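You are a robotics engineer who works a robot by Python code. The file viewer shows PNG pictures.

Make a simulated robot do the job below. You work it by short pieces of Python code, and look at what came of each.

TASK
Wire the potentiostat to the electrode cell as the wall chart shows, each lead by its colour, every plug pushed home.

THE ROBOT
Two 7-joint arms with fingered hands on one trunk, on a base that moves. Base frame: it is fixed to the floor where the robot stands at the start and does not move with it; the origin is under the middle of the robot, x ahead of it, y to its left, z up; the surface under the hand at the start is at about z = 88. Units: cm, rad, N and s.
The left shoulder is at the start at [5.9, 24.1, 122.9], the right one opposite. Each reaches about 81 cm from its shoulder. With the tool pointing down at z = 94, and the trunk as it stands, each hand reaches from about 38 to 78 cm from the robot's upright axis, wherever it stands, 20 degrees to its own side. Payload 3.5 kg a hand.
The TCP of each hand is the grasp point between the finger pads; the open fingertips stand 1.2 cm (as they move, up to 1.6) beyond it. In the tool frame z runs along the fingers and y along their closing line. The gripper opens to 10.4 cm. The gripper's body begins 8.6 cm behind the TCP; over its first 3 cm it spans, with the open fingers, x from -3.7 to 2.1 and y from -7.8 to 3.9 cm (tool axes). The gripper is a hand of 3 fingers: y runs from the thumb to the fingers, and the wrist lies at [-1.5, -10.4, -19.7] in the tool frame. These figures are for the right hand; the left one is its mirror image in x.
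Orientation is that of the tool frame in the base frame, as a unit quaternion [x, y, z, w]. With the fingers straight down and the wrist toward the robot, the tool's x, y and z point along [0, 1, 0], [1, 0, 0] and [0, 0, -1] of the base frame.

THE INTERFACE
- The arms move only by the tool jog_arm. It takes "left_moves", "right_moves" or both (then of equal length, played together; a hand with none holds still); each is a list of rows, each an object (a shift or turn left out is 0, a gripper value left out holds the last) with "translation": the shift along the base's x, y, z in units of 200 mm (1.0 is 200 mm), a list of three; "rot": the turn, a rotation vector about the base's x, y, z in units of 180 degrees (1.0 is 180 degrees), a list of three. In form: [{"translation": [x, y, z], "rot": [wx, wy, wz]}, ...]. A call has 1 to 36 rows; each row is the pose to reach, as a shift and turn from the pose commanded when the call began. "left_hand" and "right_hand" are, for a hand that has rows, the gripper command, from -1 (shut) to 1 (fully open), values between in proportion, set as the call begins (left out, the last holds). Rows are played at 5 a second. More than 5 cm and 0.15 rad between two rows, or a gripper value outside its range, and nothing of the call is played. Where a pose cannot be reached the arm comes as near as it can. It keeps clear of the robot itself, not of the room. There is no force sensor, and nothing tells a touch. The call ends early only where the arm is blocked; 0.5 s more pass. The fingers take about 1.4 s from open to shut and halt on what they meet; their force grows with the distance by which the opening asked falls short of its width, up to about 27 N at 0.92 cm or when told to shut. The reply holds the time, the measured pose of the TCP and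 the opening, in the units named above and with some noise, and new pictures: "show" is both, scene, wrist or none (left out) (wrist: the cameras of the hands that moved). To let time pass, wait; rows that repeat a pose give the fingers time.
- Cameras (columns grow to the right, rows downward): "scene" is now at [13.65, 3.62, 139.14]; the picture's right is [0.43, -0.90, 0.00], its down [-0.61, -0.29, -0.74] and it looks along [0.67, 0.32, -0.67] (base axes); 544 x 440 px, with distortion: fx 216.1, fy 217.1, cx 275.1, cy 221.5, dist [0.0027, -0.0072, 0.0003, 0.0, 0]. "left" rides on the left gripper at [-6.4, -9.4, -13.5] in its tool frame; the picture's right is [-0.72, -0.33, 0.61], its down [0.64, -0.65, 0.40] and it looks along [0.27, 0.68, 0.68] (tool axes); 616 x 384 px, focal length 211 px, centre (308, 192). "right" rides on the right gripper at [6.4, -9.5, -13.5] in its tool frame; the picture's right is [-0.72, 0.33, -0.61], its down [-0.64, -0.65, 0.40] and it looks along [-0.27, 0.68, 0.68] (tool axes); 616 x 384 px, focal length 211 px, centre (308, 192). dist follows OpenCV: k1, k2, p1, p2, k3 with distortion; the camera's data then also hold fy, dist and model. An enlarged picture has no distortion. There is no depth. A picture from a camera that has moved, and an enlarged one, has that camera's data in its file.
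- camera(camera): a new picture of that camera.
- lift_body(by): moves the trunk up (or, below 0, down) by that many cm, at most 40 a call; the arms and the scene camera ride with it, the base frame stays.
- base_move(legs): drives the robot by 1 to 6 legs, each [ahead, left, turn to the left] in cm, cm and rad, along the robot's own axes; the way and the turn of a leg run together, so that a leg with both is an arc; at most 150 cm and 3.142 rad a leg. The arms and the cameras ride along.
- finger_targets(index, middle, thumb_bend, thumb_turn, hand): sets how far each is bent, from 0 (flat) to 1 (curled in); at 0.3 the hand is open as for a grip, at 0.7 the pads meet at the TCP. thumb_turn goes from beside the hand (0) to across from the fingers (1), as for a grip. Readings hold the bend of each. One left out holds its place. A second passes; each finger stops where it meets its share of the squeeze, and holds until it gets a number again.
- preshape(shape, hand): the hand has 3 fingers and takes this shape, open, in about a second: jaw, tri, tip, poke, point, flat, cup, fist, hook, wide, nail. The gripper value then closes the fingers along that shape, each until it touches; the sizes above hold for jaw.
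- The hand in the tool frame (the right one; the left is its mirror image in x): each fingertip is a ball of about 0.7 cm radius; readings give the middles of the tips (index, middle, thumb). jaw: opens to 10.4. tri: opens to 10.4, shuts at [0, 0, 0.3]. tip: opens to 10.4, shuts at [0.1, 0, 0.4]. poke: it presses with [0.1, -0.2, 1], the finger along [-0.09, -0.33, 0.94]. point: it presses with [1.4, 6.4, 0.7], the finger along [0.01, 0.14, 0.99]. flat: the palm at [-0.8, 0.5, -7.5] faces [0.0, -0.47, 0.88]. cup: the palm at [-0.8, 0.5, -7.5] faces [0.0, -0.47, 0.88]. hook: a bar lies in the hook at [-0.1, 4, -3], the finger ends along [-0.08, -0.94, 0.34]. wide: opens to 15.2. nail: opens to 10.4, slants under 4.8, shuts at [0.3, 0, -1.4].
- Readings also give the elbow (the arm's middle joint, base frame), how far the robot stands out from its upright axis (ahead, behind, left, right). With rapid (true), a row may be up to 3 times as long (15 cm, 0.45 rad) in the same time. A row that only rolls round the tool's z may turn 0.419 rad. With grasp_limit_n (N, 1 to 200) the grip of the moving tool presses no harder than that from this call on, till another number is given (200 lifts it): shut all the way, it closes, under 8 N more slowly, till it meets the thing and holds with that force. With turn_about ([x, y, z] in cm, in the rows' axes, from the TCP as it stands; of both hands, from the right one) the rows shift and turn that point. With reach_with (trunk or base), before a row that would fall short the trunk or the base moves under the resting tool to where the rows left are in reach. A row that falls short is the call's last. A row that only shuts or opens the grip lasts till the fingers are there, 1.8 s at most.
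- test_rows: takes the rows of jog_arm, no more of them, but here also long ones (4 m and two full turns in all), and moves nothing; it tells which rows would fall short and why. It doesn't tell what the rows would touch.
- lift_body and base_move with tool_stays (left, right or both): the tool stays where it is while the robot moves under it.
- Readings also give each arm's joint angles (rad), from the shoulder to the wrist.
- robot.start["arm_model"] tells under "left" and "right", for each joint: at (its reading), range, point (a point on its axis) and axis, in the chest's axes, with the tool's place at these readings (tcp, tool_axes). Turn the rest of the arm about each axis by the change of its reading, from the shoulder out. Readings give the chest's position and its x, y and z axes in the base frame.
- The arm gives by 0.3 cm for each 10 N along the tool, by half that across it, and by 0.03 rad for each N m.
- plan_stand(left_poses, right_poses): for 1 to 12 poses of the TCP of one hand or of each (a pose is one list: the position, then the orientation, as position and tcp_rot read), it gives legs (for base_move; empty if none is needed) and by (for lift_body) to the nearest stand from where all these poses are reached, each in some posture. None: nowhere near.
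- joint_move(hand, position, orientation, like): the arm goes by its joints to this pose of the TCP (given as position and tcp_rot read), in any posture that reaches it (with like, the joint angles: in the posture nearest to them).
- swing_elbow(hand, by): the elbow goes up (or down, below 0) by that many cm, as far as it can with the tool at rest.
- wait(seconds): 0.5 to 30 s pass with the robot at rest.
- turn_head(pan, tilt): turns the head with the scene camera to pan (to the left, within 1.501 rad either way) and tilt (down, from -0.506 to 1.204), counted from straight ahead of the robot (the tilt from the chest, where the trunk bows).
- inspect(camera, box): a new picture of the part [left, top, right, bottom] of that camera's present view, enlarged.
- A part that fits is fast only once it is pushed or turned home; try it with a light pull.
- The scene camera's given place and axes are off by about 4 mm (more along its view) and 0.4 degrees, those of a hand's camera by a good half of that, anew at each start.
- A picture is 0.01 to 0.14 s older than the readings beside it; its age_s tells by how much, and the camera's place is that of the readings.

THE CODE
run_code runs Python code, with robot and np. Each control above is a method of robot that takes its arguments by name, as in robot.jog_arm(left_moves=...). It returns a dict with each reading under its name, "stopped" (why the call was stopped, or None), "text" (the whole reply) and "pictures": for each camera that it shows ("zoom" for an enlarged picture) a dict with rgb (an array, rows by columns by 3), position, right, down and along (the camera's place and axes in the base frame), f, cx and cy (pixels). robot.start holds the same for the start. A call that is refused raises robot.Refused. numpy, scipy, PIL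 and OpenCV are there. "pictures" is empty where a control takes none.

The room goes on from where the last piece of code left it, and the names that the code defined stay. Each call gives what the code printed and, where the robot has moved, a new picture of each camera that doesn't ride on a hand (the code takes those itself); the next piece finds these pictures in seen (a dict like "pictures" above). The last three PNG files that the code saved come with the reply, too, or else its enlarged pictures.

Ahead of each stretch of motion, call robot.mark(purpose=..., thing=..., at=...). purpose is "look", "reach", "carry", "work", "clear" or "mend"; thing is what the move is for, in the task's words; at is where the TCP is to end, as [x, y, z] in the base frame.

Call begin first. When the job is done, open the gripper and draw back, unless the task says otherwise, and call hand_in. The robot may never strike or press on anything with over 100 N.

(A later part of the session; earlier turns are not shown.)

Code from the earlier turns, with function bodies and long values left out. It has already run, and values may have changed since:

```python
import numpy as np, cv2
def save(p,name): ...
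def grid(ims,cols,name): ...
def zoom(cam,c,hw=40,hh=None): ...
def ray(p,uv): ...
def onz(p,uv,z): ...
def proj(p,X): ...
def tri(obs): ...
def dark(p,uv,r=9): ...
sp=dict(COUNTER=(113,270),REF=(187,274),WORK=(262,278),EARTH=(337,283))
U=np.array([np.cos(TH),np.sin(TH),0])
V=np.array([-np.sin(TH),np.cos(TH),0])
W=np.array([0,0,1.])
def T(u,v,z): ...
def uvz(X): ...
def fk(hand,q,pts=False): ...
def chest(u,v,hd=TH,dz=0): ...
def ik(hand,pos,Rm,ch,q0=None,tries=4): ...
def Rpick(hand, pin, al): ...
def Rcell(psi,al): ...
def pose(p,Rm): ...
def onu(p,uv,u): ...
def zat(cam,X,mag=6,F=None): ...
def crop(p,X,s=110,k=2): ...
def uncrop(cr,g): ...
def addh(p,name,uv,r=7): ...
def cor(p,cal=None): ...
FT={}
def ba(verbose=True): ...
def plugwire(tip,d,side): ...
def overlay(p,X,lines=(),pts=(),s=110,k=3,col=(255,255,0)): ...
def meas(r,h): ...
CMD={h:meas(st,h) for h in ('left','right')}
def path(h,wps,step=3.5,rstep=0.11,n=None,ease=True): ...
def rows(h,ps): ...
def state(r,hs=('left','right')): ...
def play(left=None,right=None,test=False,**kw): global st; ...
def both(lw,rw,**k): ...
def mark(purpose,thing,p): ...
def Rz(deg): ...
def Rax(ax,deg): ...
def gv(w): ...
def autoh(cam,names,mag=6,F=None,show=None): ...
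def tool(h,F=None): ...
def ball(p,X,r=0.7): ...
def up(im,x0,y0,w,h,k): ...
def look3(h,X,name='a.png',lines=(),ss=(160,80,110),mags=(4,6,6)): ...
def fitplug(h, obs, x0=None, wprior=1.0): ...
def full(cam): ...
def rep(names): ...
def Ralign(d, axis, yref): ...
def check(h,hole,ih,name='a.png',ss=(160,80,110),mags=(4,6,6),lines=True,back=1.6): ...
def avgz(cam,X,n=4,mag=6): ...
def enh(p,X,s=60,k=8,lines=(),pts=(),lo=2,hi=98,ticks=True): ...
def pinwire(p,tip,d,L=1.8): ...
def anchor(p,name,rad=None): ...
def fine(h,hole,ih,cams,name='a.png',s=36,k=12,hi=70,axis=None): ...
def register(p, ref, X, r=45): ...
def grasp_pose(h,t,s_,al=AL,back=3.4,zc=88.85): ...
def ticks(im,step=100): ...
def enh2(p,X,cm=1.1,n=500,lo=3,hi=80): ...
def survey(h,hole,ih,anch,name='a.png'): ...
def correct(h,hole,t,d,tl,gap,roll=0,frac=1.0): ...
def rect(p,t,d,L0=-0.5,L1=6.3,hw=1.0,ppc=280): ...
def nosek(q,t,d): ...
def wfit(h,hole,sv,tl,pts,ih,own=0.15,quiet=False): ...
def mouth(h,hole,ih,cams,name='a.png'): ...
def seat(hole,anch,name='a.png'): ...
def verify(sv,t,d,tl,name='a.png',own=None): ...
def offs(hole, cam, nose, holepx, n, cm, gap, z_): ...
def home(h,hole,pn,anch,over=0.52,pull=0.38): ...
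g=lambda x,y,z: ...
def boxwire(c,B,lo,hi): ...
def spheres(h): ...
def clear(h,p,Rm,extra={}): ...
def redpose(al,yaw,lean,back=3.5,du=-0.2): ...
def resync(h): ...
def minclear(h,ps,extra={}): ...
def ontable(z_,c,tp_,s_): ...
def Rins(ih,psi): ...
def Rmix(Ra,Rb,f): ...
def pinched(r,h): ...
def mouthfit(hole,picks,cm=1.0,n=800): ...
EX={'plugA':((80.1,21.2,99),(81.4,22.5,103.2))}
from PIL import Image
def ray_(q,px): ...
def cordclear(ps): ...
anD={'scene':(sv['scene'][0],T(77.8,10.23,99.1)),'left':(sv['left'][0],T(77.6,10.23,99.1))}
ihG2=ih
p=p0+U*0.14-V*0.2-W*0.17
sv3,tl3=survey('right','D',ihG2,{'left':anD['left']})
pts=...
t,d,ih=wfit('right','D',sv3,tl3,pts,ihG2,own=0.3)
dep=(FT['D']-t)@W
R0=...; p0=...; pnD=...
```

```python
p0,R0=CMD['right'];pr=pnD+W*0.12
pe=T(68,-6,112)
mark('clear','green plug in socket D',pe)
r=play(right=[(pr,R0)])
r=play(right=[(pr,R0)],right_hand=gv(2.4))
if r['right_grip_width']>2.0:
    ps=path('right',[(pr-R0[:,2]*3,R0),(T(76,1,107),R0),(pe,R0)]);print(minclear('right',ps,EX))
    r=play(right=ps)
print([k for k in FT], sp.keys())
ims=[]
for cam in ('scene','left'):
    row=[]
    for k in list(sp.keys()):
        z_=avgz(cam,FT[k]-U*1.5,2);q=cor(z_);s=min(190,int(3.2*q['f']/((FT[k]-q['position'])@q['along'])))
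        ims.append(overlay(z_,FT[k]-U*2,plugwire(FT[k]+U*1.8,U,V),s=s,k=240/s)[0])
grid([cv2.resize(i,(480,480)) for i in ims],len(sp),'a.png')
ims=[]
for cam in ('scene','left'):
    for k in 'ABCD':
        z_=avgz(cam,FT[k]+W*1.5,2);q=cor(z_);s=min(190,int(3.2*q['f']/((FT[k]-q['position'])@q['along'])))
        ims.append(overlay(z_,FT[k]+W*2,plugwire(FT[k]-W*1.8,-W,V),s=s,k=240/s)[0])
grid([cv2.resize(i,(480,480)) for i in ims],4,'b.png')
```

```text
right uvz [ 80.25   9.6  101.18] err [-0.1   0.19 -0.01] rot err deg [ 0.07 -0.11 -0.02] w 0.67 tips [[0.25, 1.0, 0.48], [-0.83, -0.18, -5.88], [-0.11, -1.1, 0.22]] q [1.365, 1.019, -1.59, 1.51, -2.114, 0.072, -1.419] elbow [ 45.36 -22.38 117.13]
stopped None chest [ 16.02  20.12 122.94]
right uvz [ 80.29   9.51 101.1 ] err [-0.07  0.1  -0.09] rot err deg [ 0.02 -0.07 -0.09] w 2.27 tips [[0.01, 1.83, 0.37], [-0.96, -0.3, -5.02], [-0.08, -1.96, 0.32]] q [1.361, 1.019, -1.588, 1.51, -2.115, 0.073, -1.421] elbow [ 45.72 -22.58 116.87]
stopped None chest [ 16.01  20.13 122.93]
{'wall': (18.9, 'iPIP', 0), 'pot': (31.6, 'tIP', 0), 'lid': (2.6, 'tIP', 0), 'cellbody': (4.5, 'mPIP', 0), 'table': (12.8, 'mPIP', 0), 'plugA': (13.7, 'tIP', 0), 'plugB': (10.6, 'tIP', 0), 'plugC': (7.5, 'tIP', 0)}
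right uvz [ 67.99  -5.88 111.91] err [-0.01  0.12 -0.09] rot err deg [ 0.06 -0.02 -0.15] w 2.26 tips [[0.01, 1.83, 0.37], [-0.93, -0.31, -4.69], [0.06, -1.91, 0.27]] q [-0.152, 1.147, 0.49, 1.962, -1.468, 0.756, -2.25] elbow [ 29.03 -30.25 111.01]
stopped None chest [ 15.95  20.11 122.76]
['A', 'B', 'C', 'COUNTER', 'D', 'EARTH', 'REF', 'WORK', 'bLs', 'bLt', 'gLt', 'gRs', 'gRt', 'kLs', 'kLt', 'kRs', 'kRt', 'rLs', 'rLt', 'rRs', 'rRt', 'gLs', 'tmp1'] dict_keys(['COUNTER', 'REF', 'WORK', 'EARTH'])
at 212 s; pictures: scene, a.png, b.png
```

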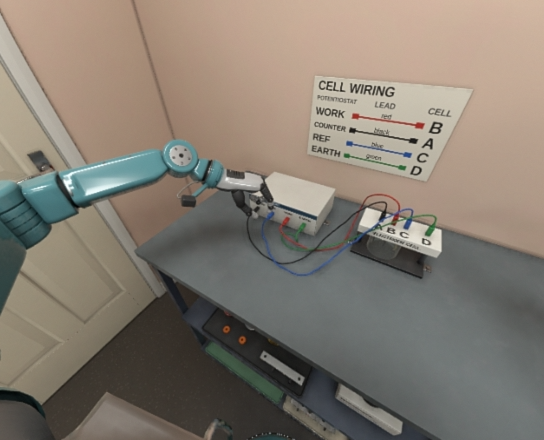

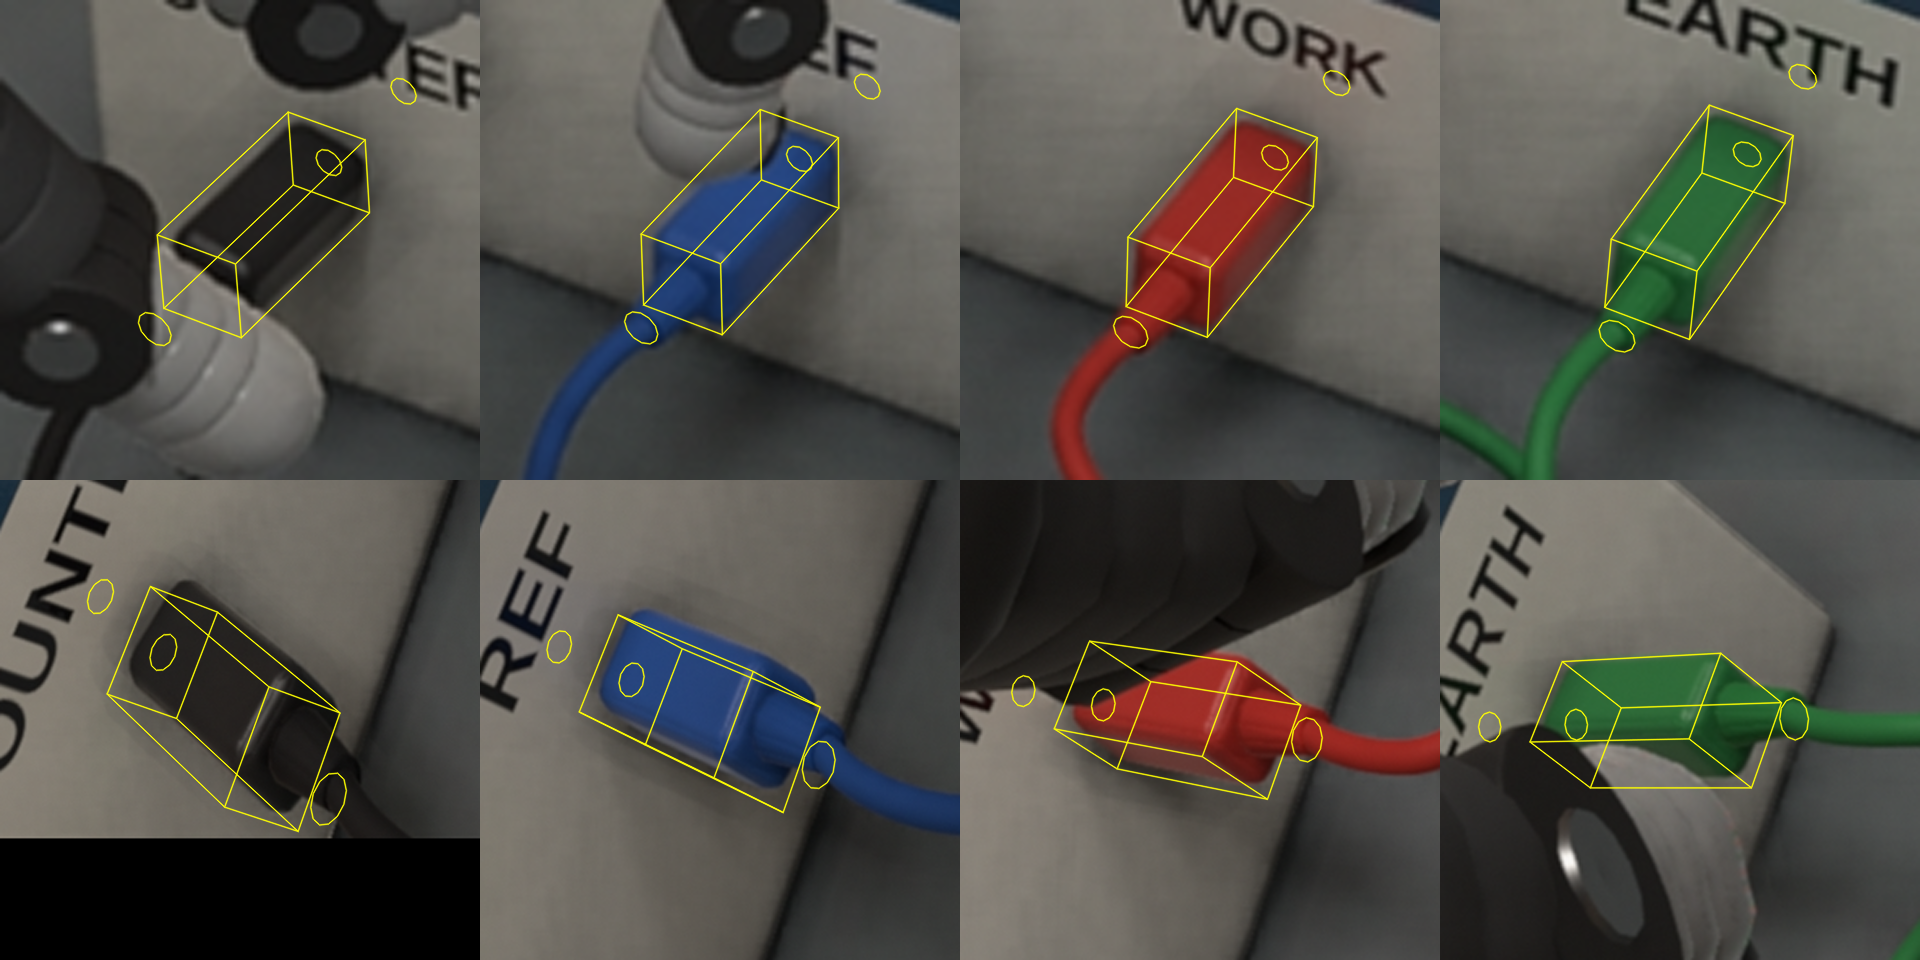

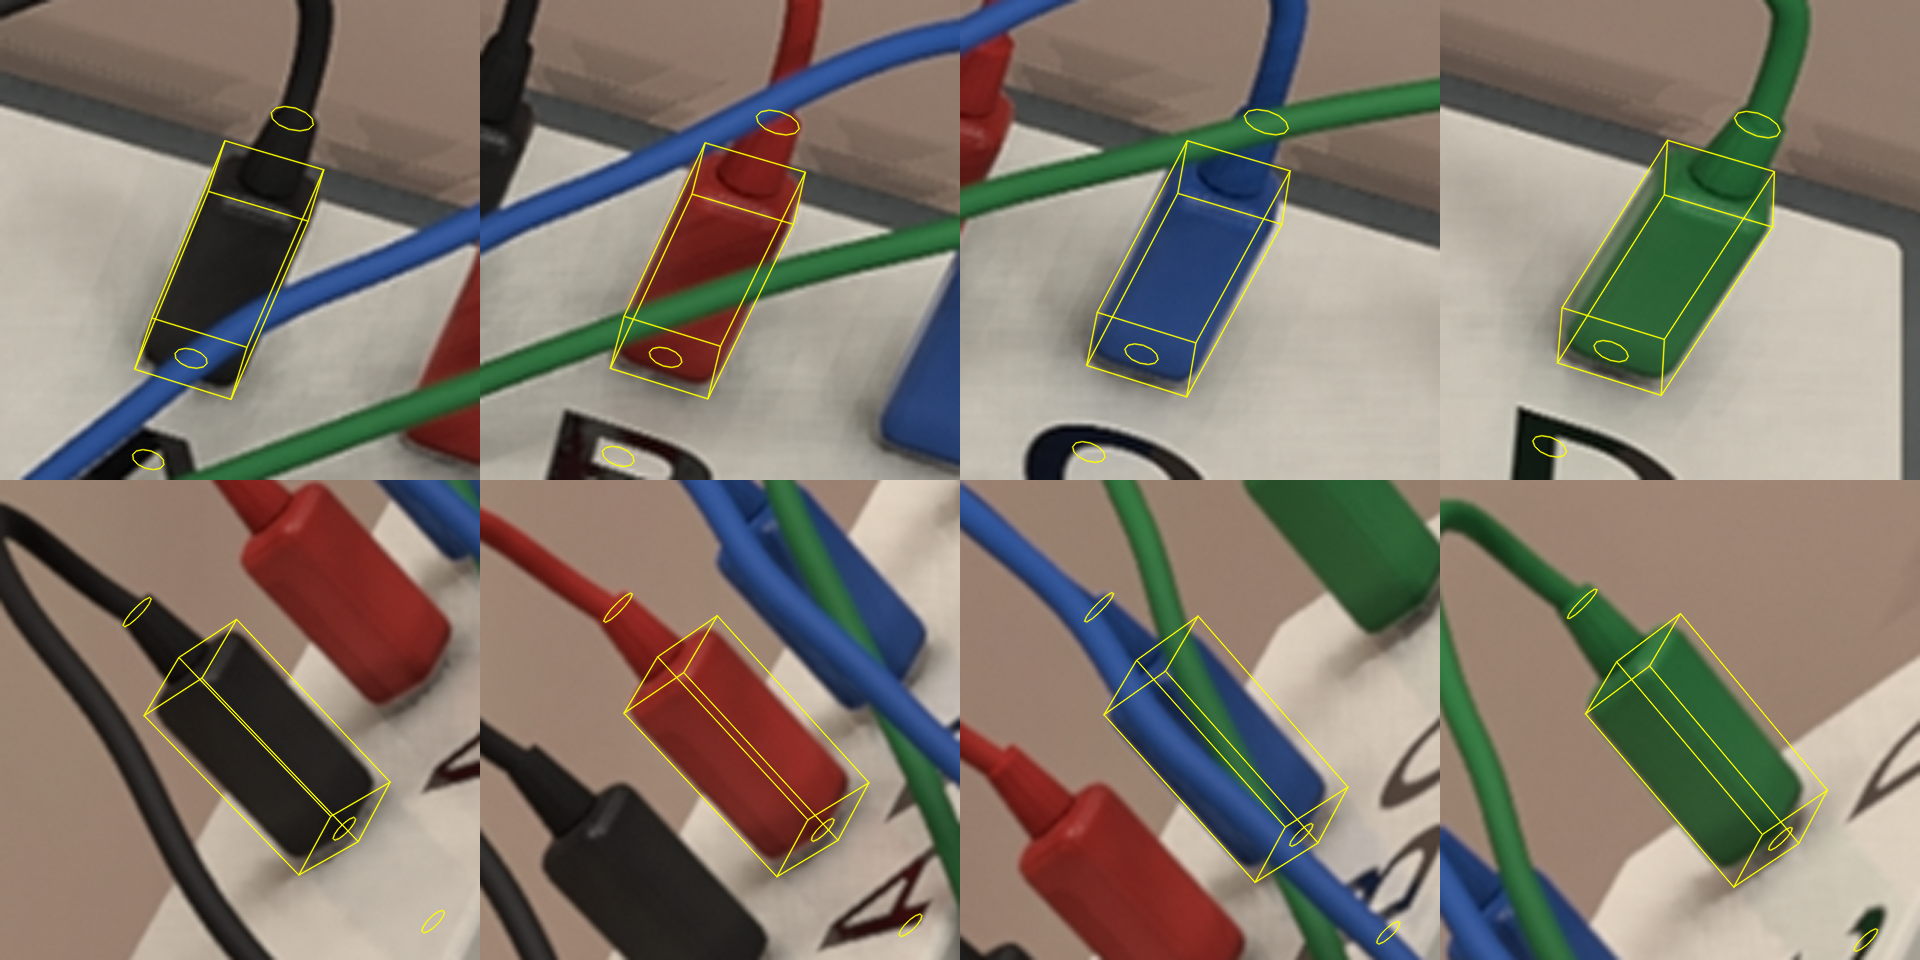

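```python
pl=CMD['left'][0]-U*8+V*2+W*7
ps=path('left',[(pl,CMD['left'][1])])
tr=robot.test_rows(left_moves=rows('left',ps))['text'];print(tr)
if 'every row is in reach' in tr:
    mark('clear','the wired potentiostat',pl)
    r=play(left=ps,left_hand=gv(5))
z1=avgz('scene',T(76,36,95),2,2.2);z2=avgz('scene',T(102,30,110),2,3)
for z_,n in ((z1,'a.png'),(z2,'b.png')):
    Image.fromarray(np.asarray(z_['rgb'],np.uint8)).resize((z_['rgb'].shape[1]*3,z_['rgb'].shape[0]*3),Image.LANCZOS).save(n)
ims=[]
for k in list(sp.keys()):
    z_=avgz('scene',FT[k]-U*1.5,2);q=cor(z_);s=min(190,int(3.2*q['f']/((FT[k]-q['position'])@q['along'])))
    ims.append(overlay(z_,FT[k]-U*2,plugwire(FT[k]+U*1.8,U,V),s=s,k=240/s)[0])
grid([cv2.resize(i,(480,480)) for i in ims],4,'c.png')
```

```text
every row is in reach
left fingertips at the last pose, as now bent (base frame): [[34.3, 65.7, 111.6], [31.4, 68.4, 115.6], [31.1, 67.6, 110.4]]
left uvz [ 53.34  51.42 111.19] err [-0.14  0.03 -0.19] rot err deg [ 0.14 -0.13  0.12] w 4.97 tips [[0.03, 3.23, 0.44], [0.94, -0.28, -4.69], [-0.07, -3.39, 0.32]] q [1.576, 1.269, -1.337, 1.918, 2.112, -0.836, -0.639] elbow [ 17.75  74.12 122.27]
stopped None chest [ 15.93  20.01 123.02]
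at 213 s; pictures: scene, a.png, b.png, c.png
```

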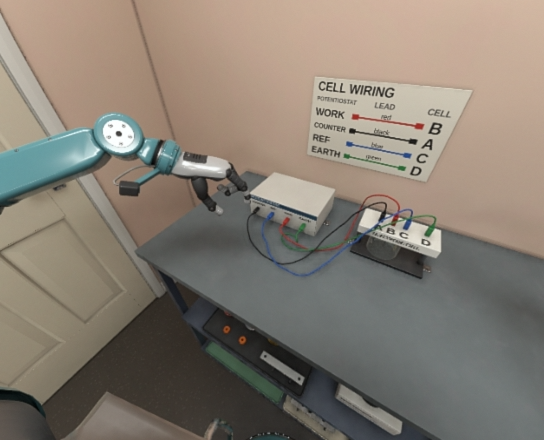

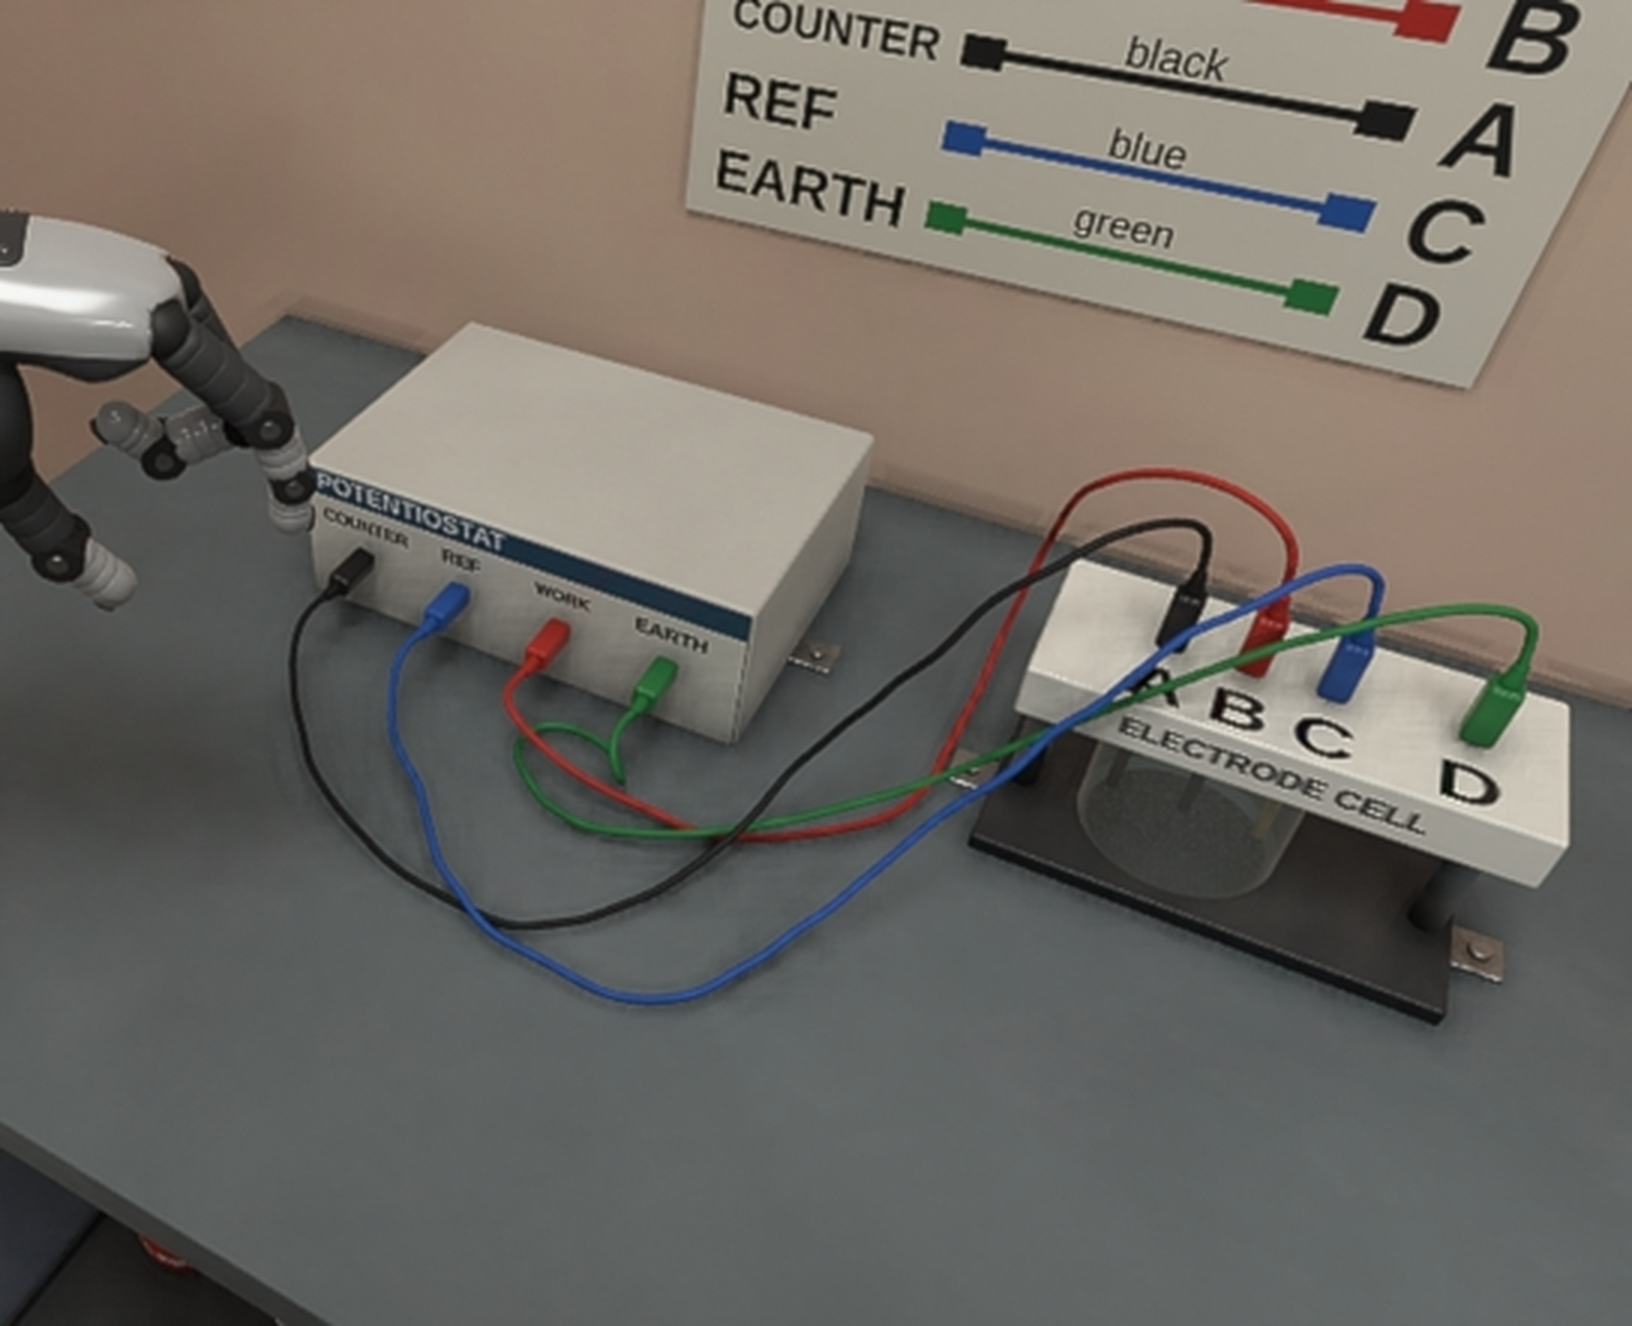

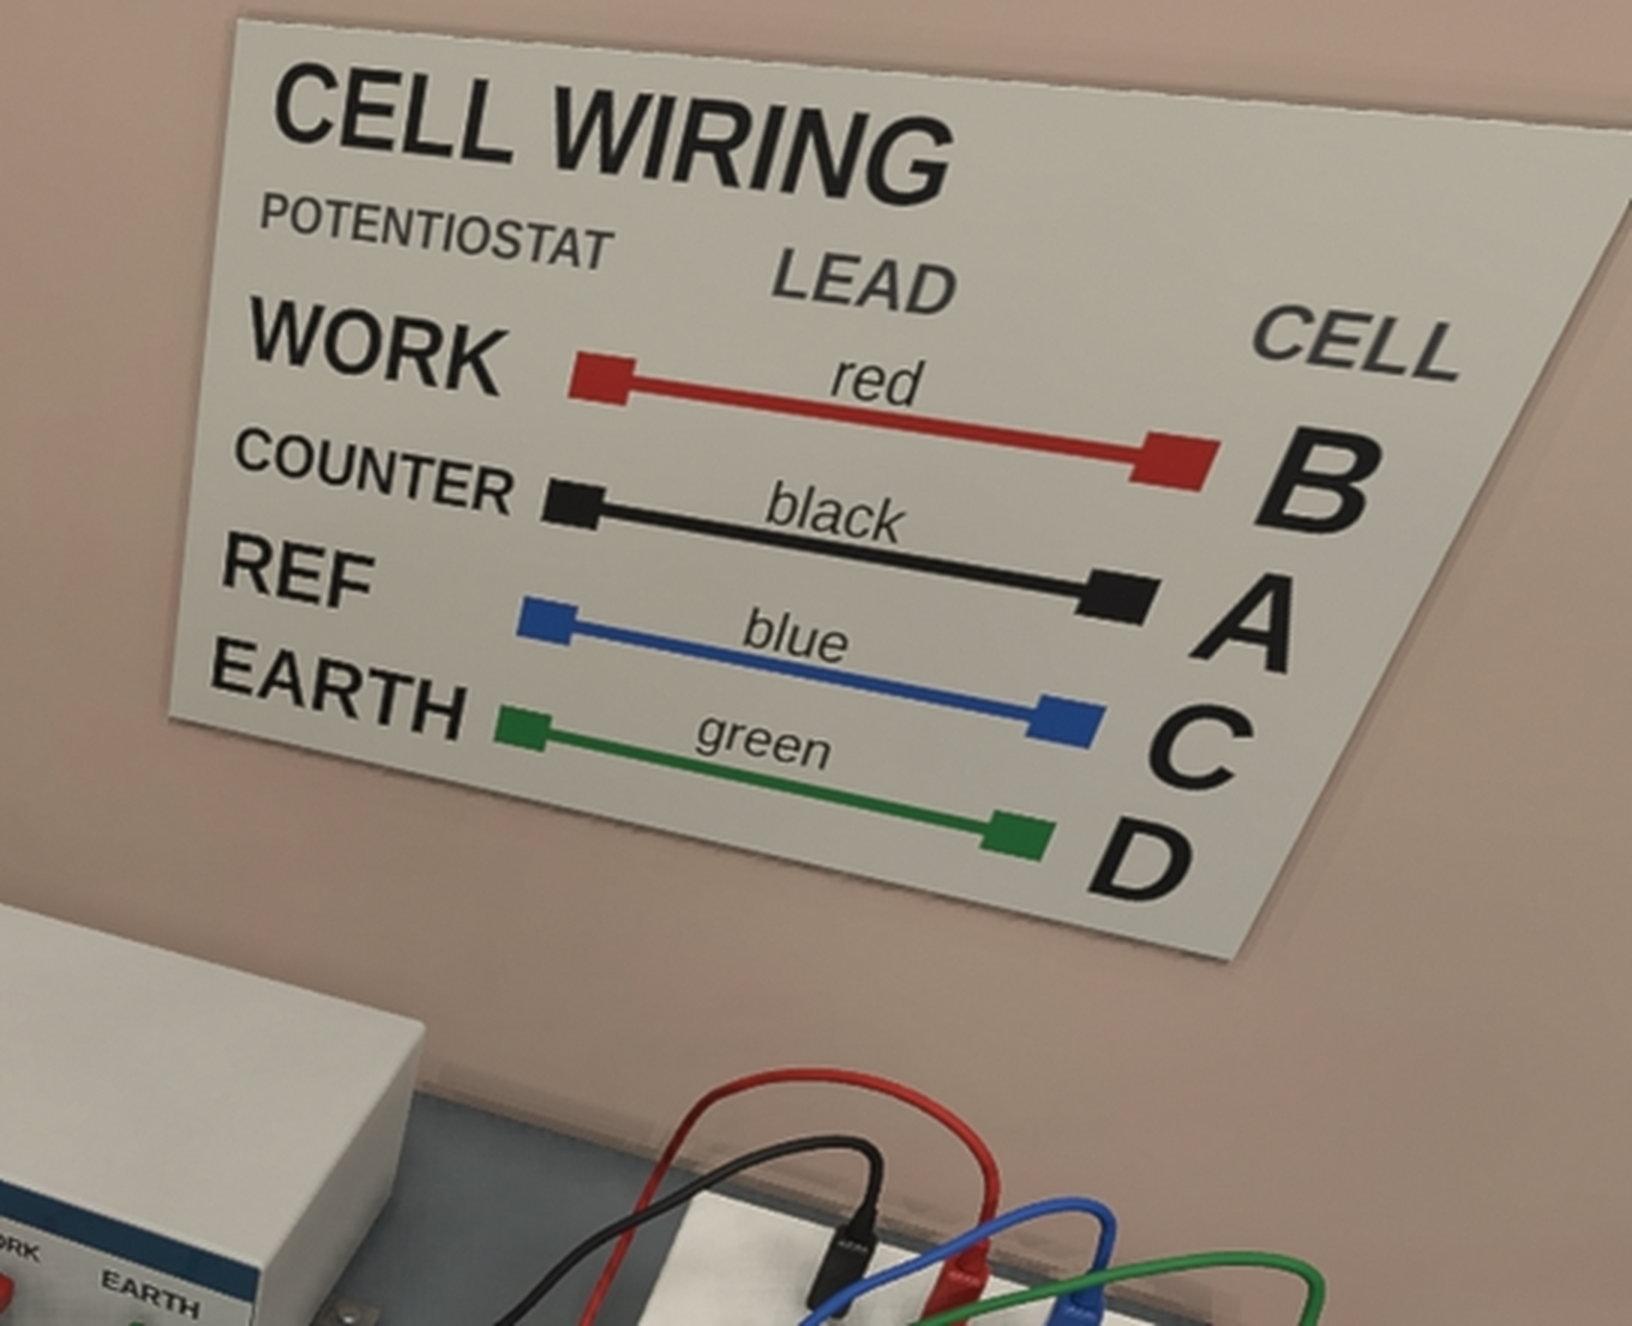

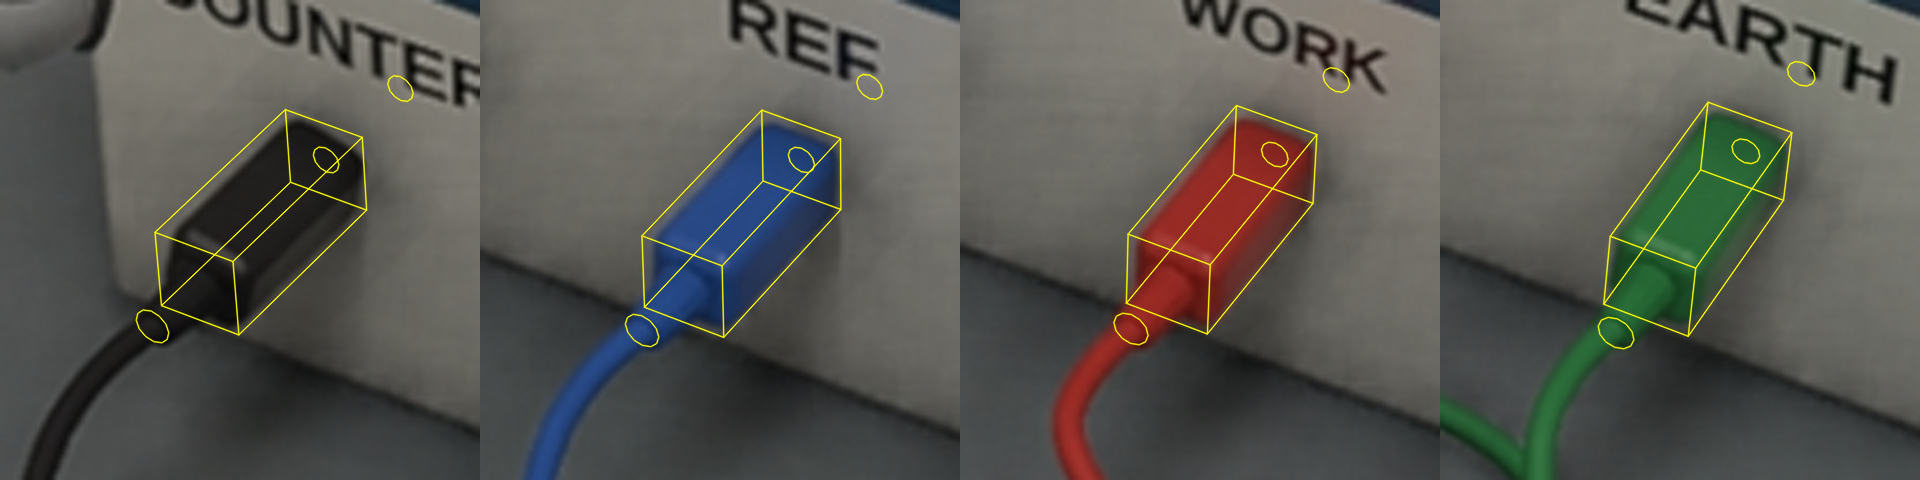

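Request:
hand_in()

```text
Handed in.
```

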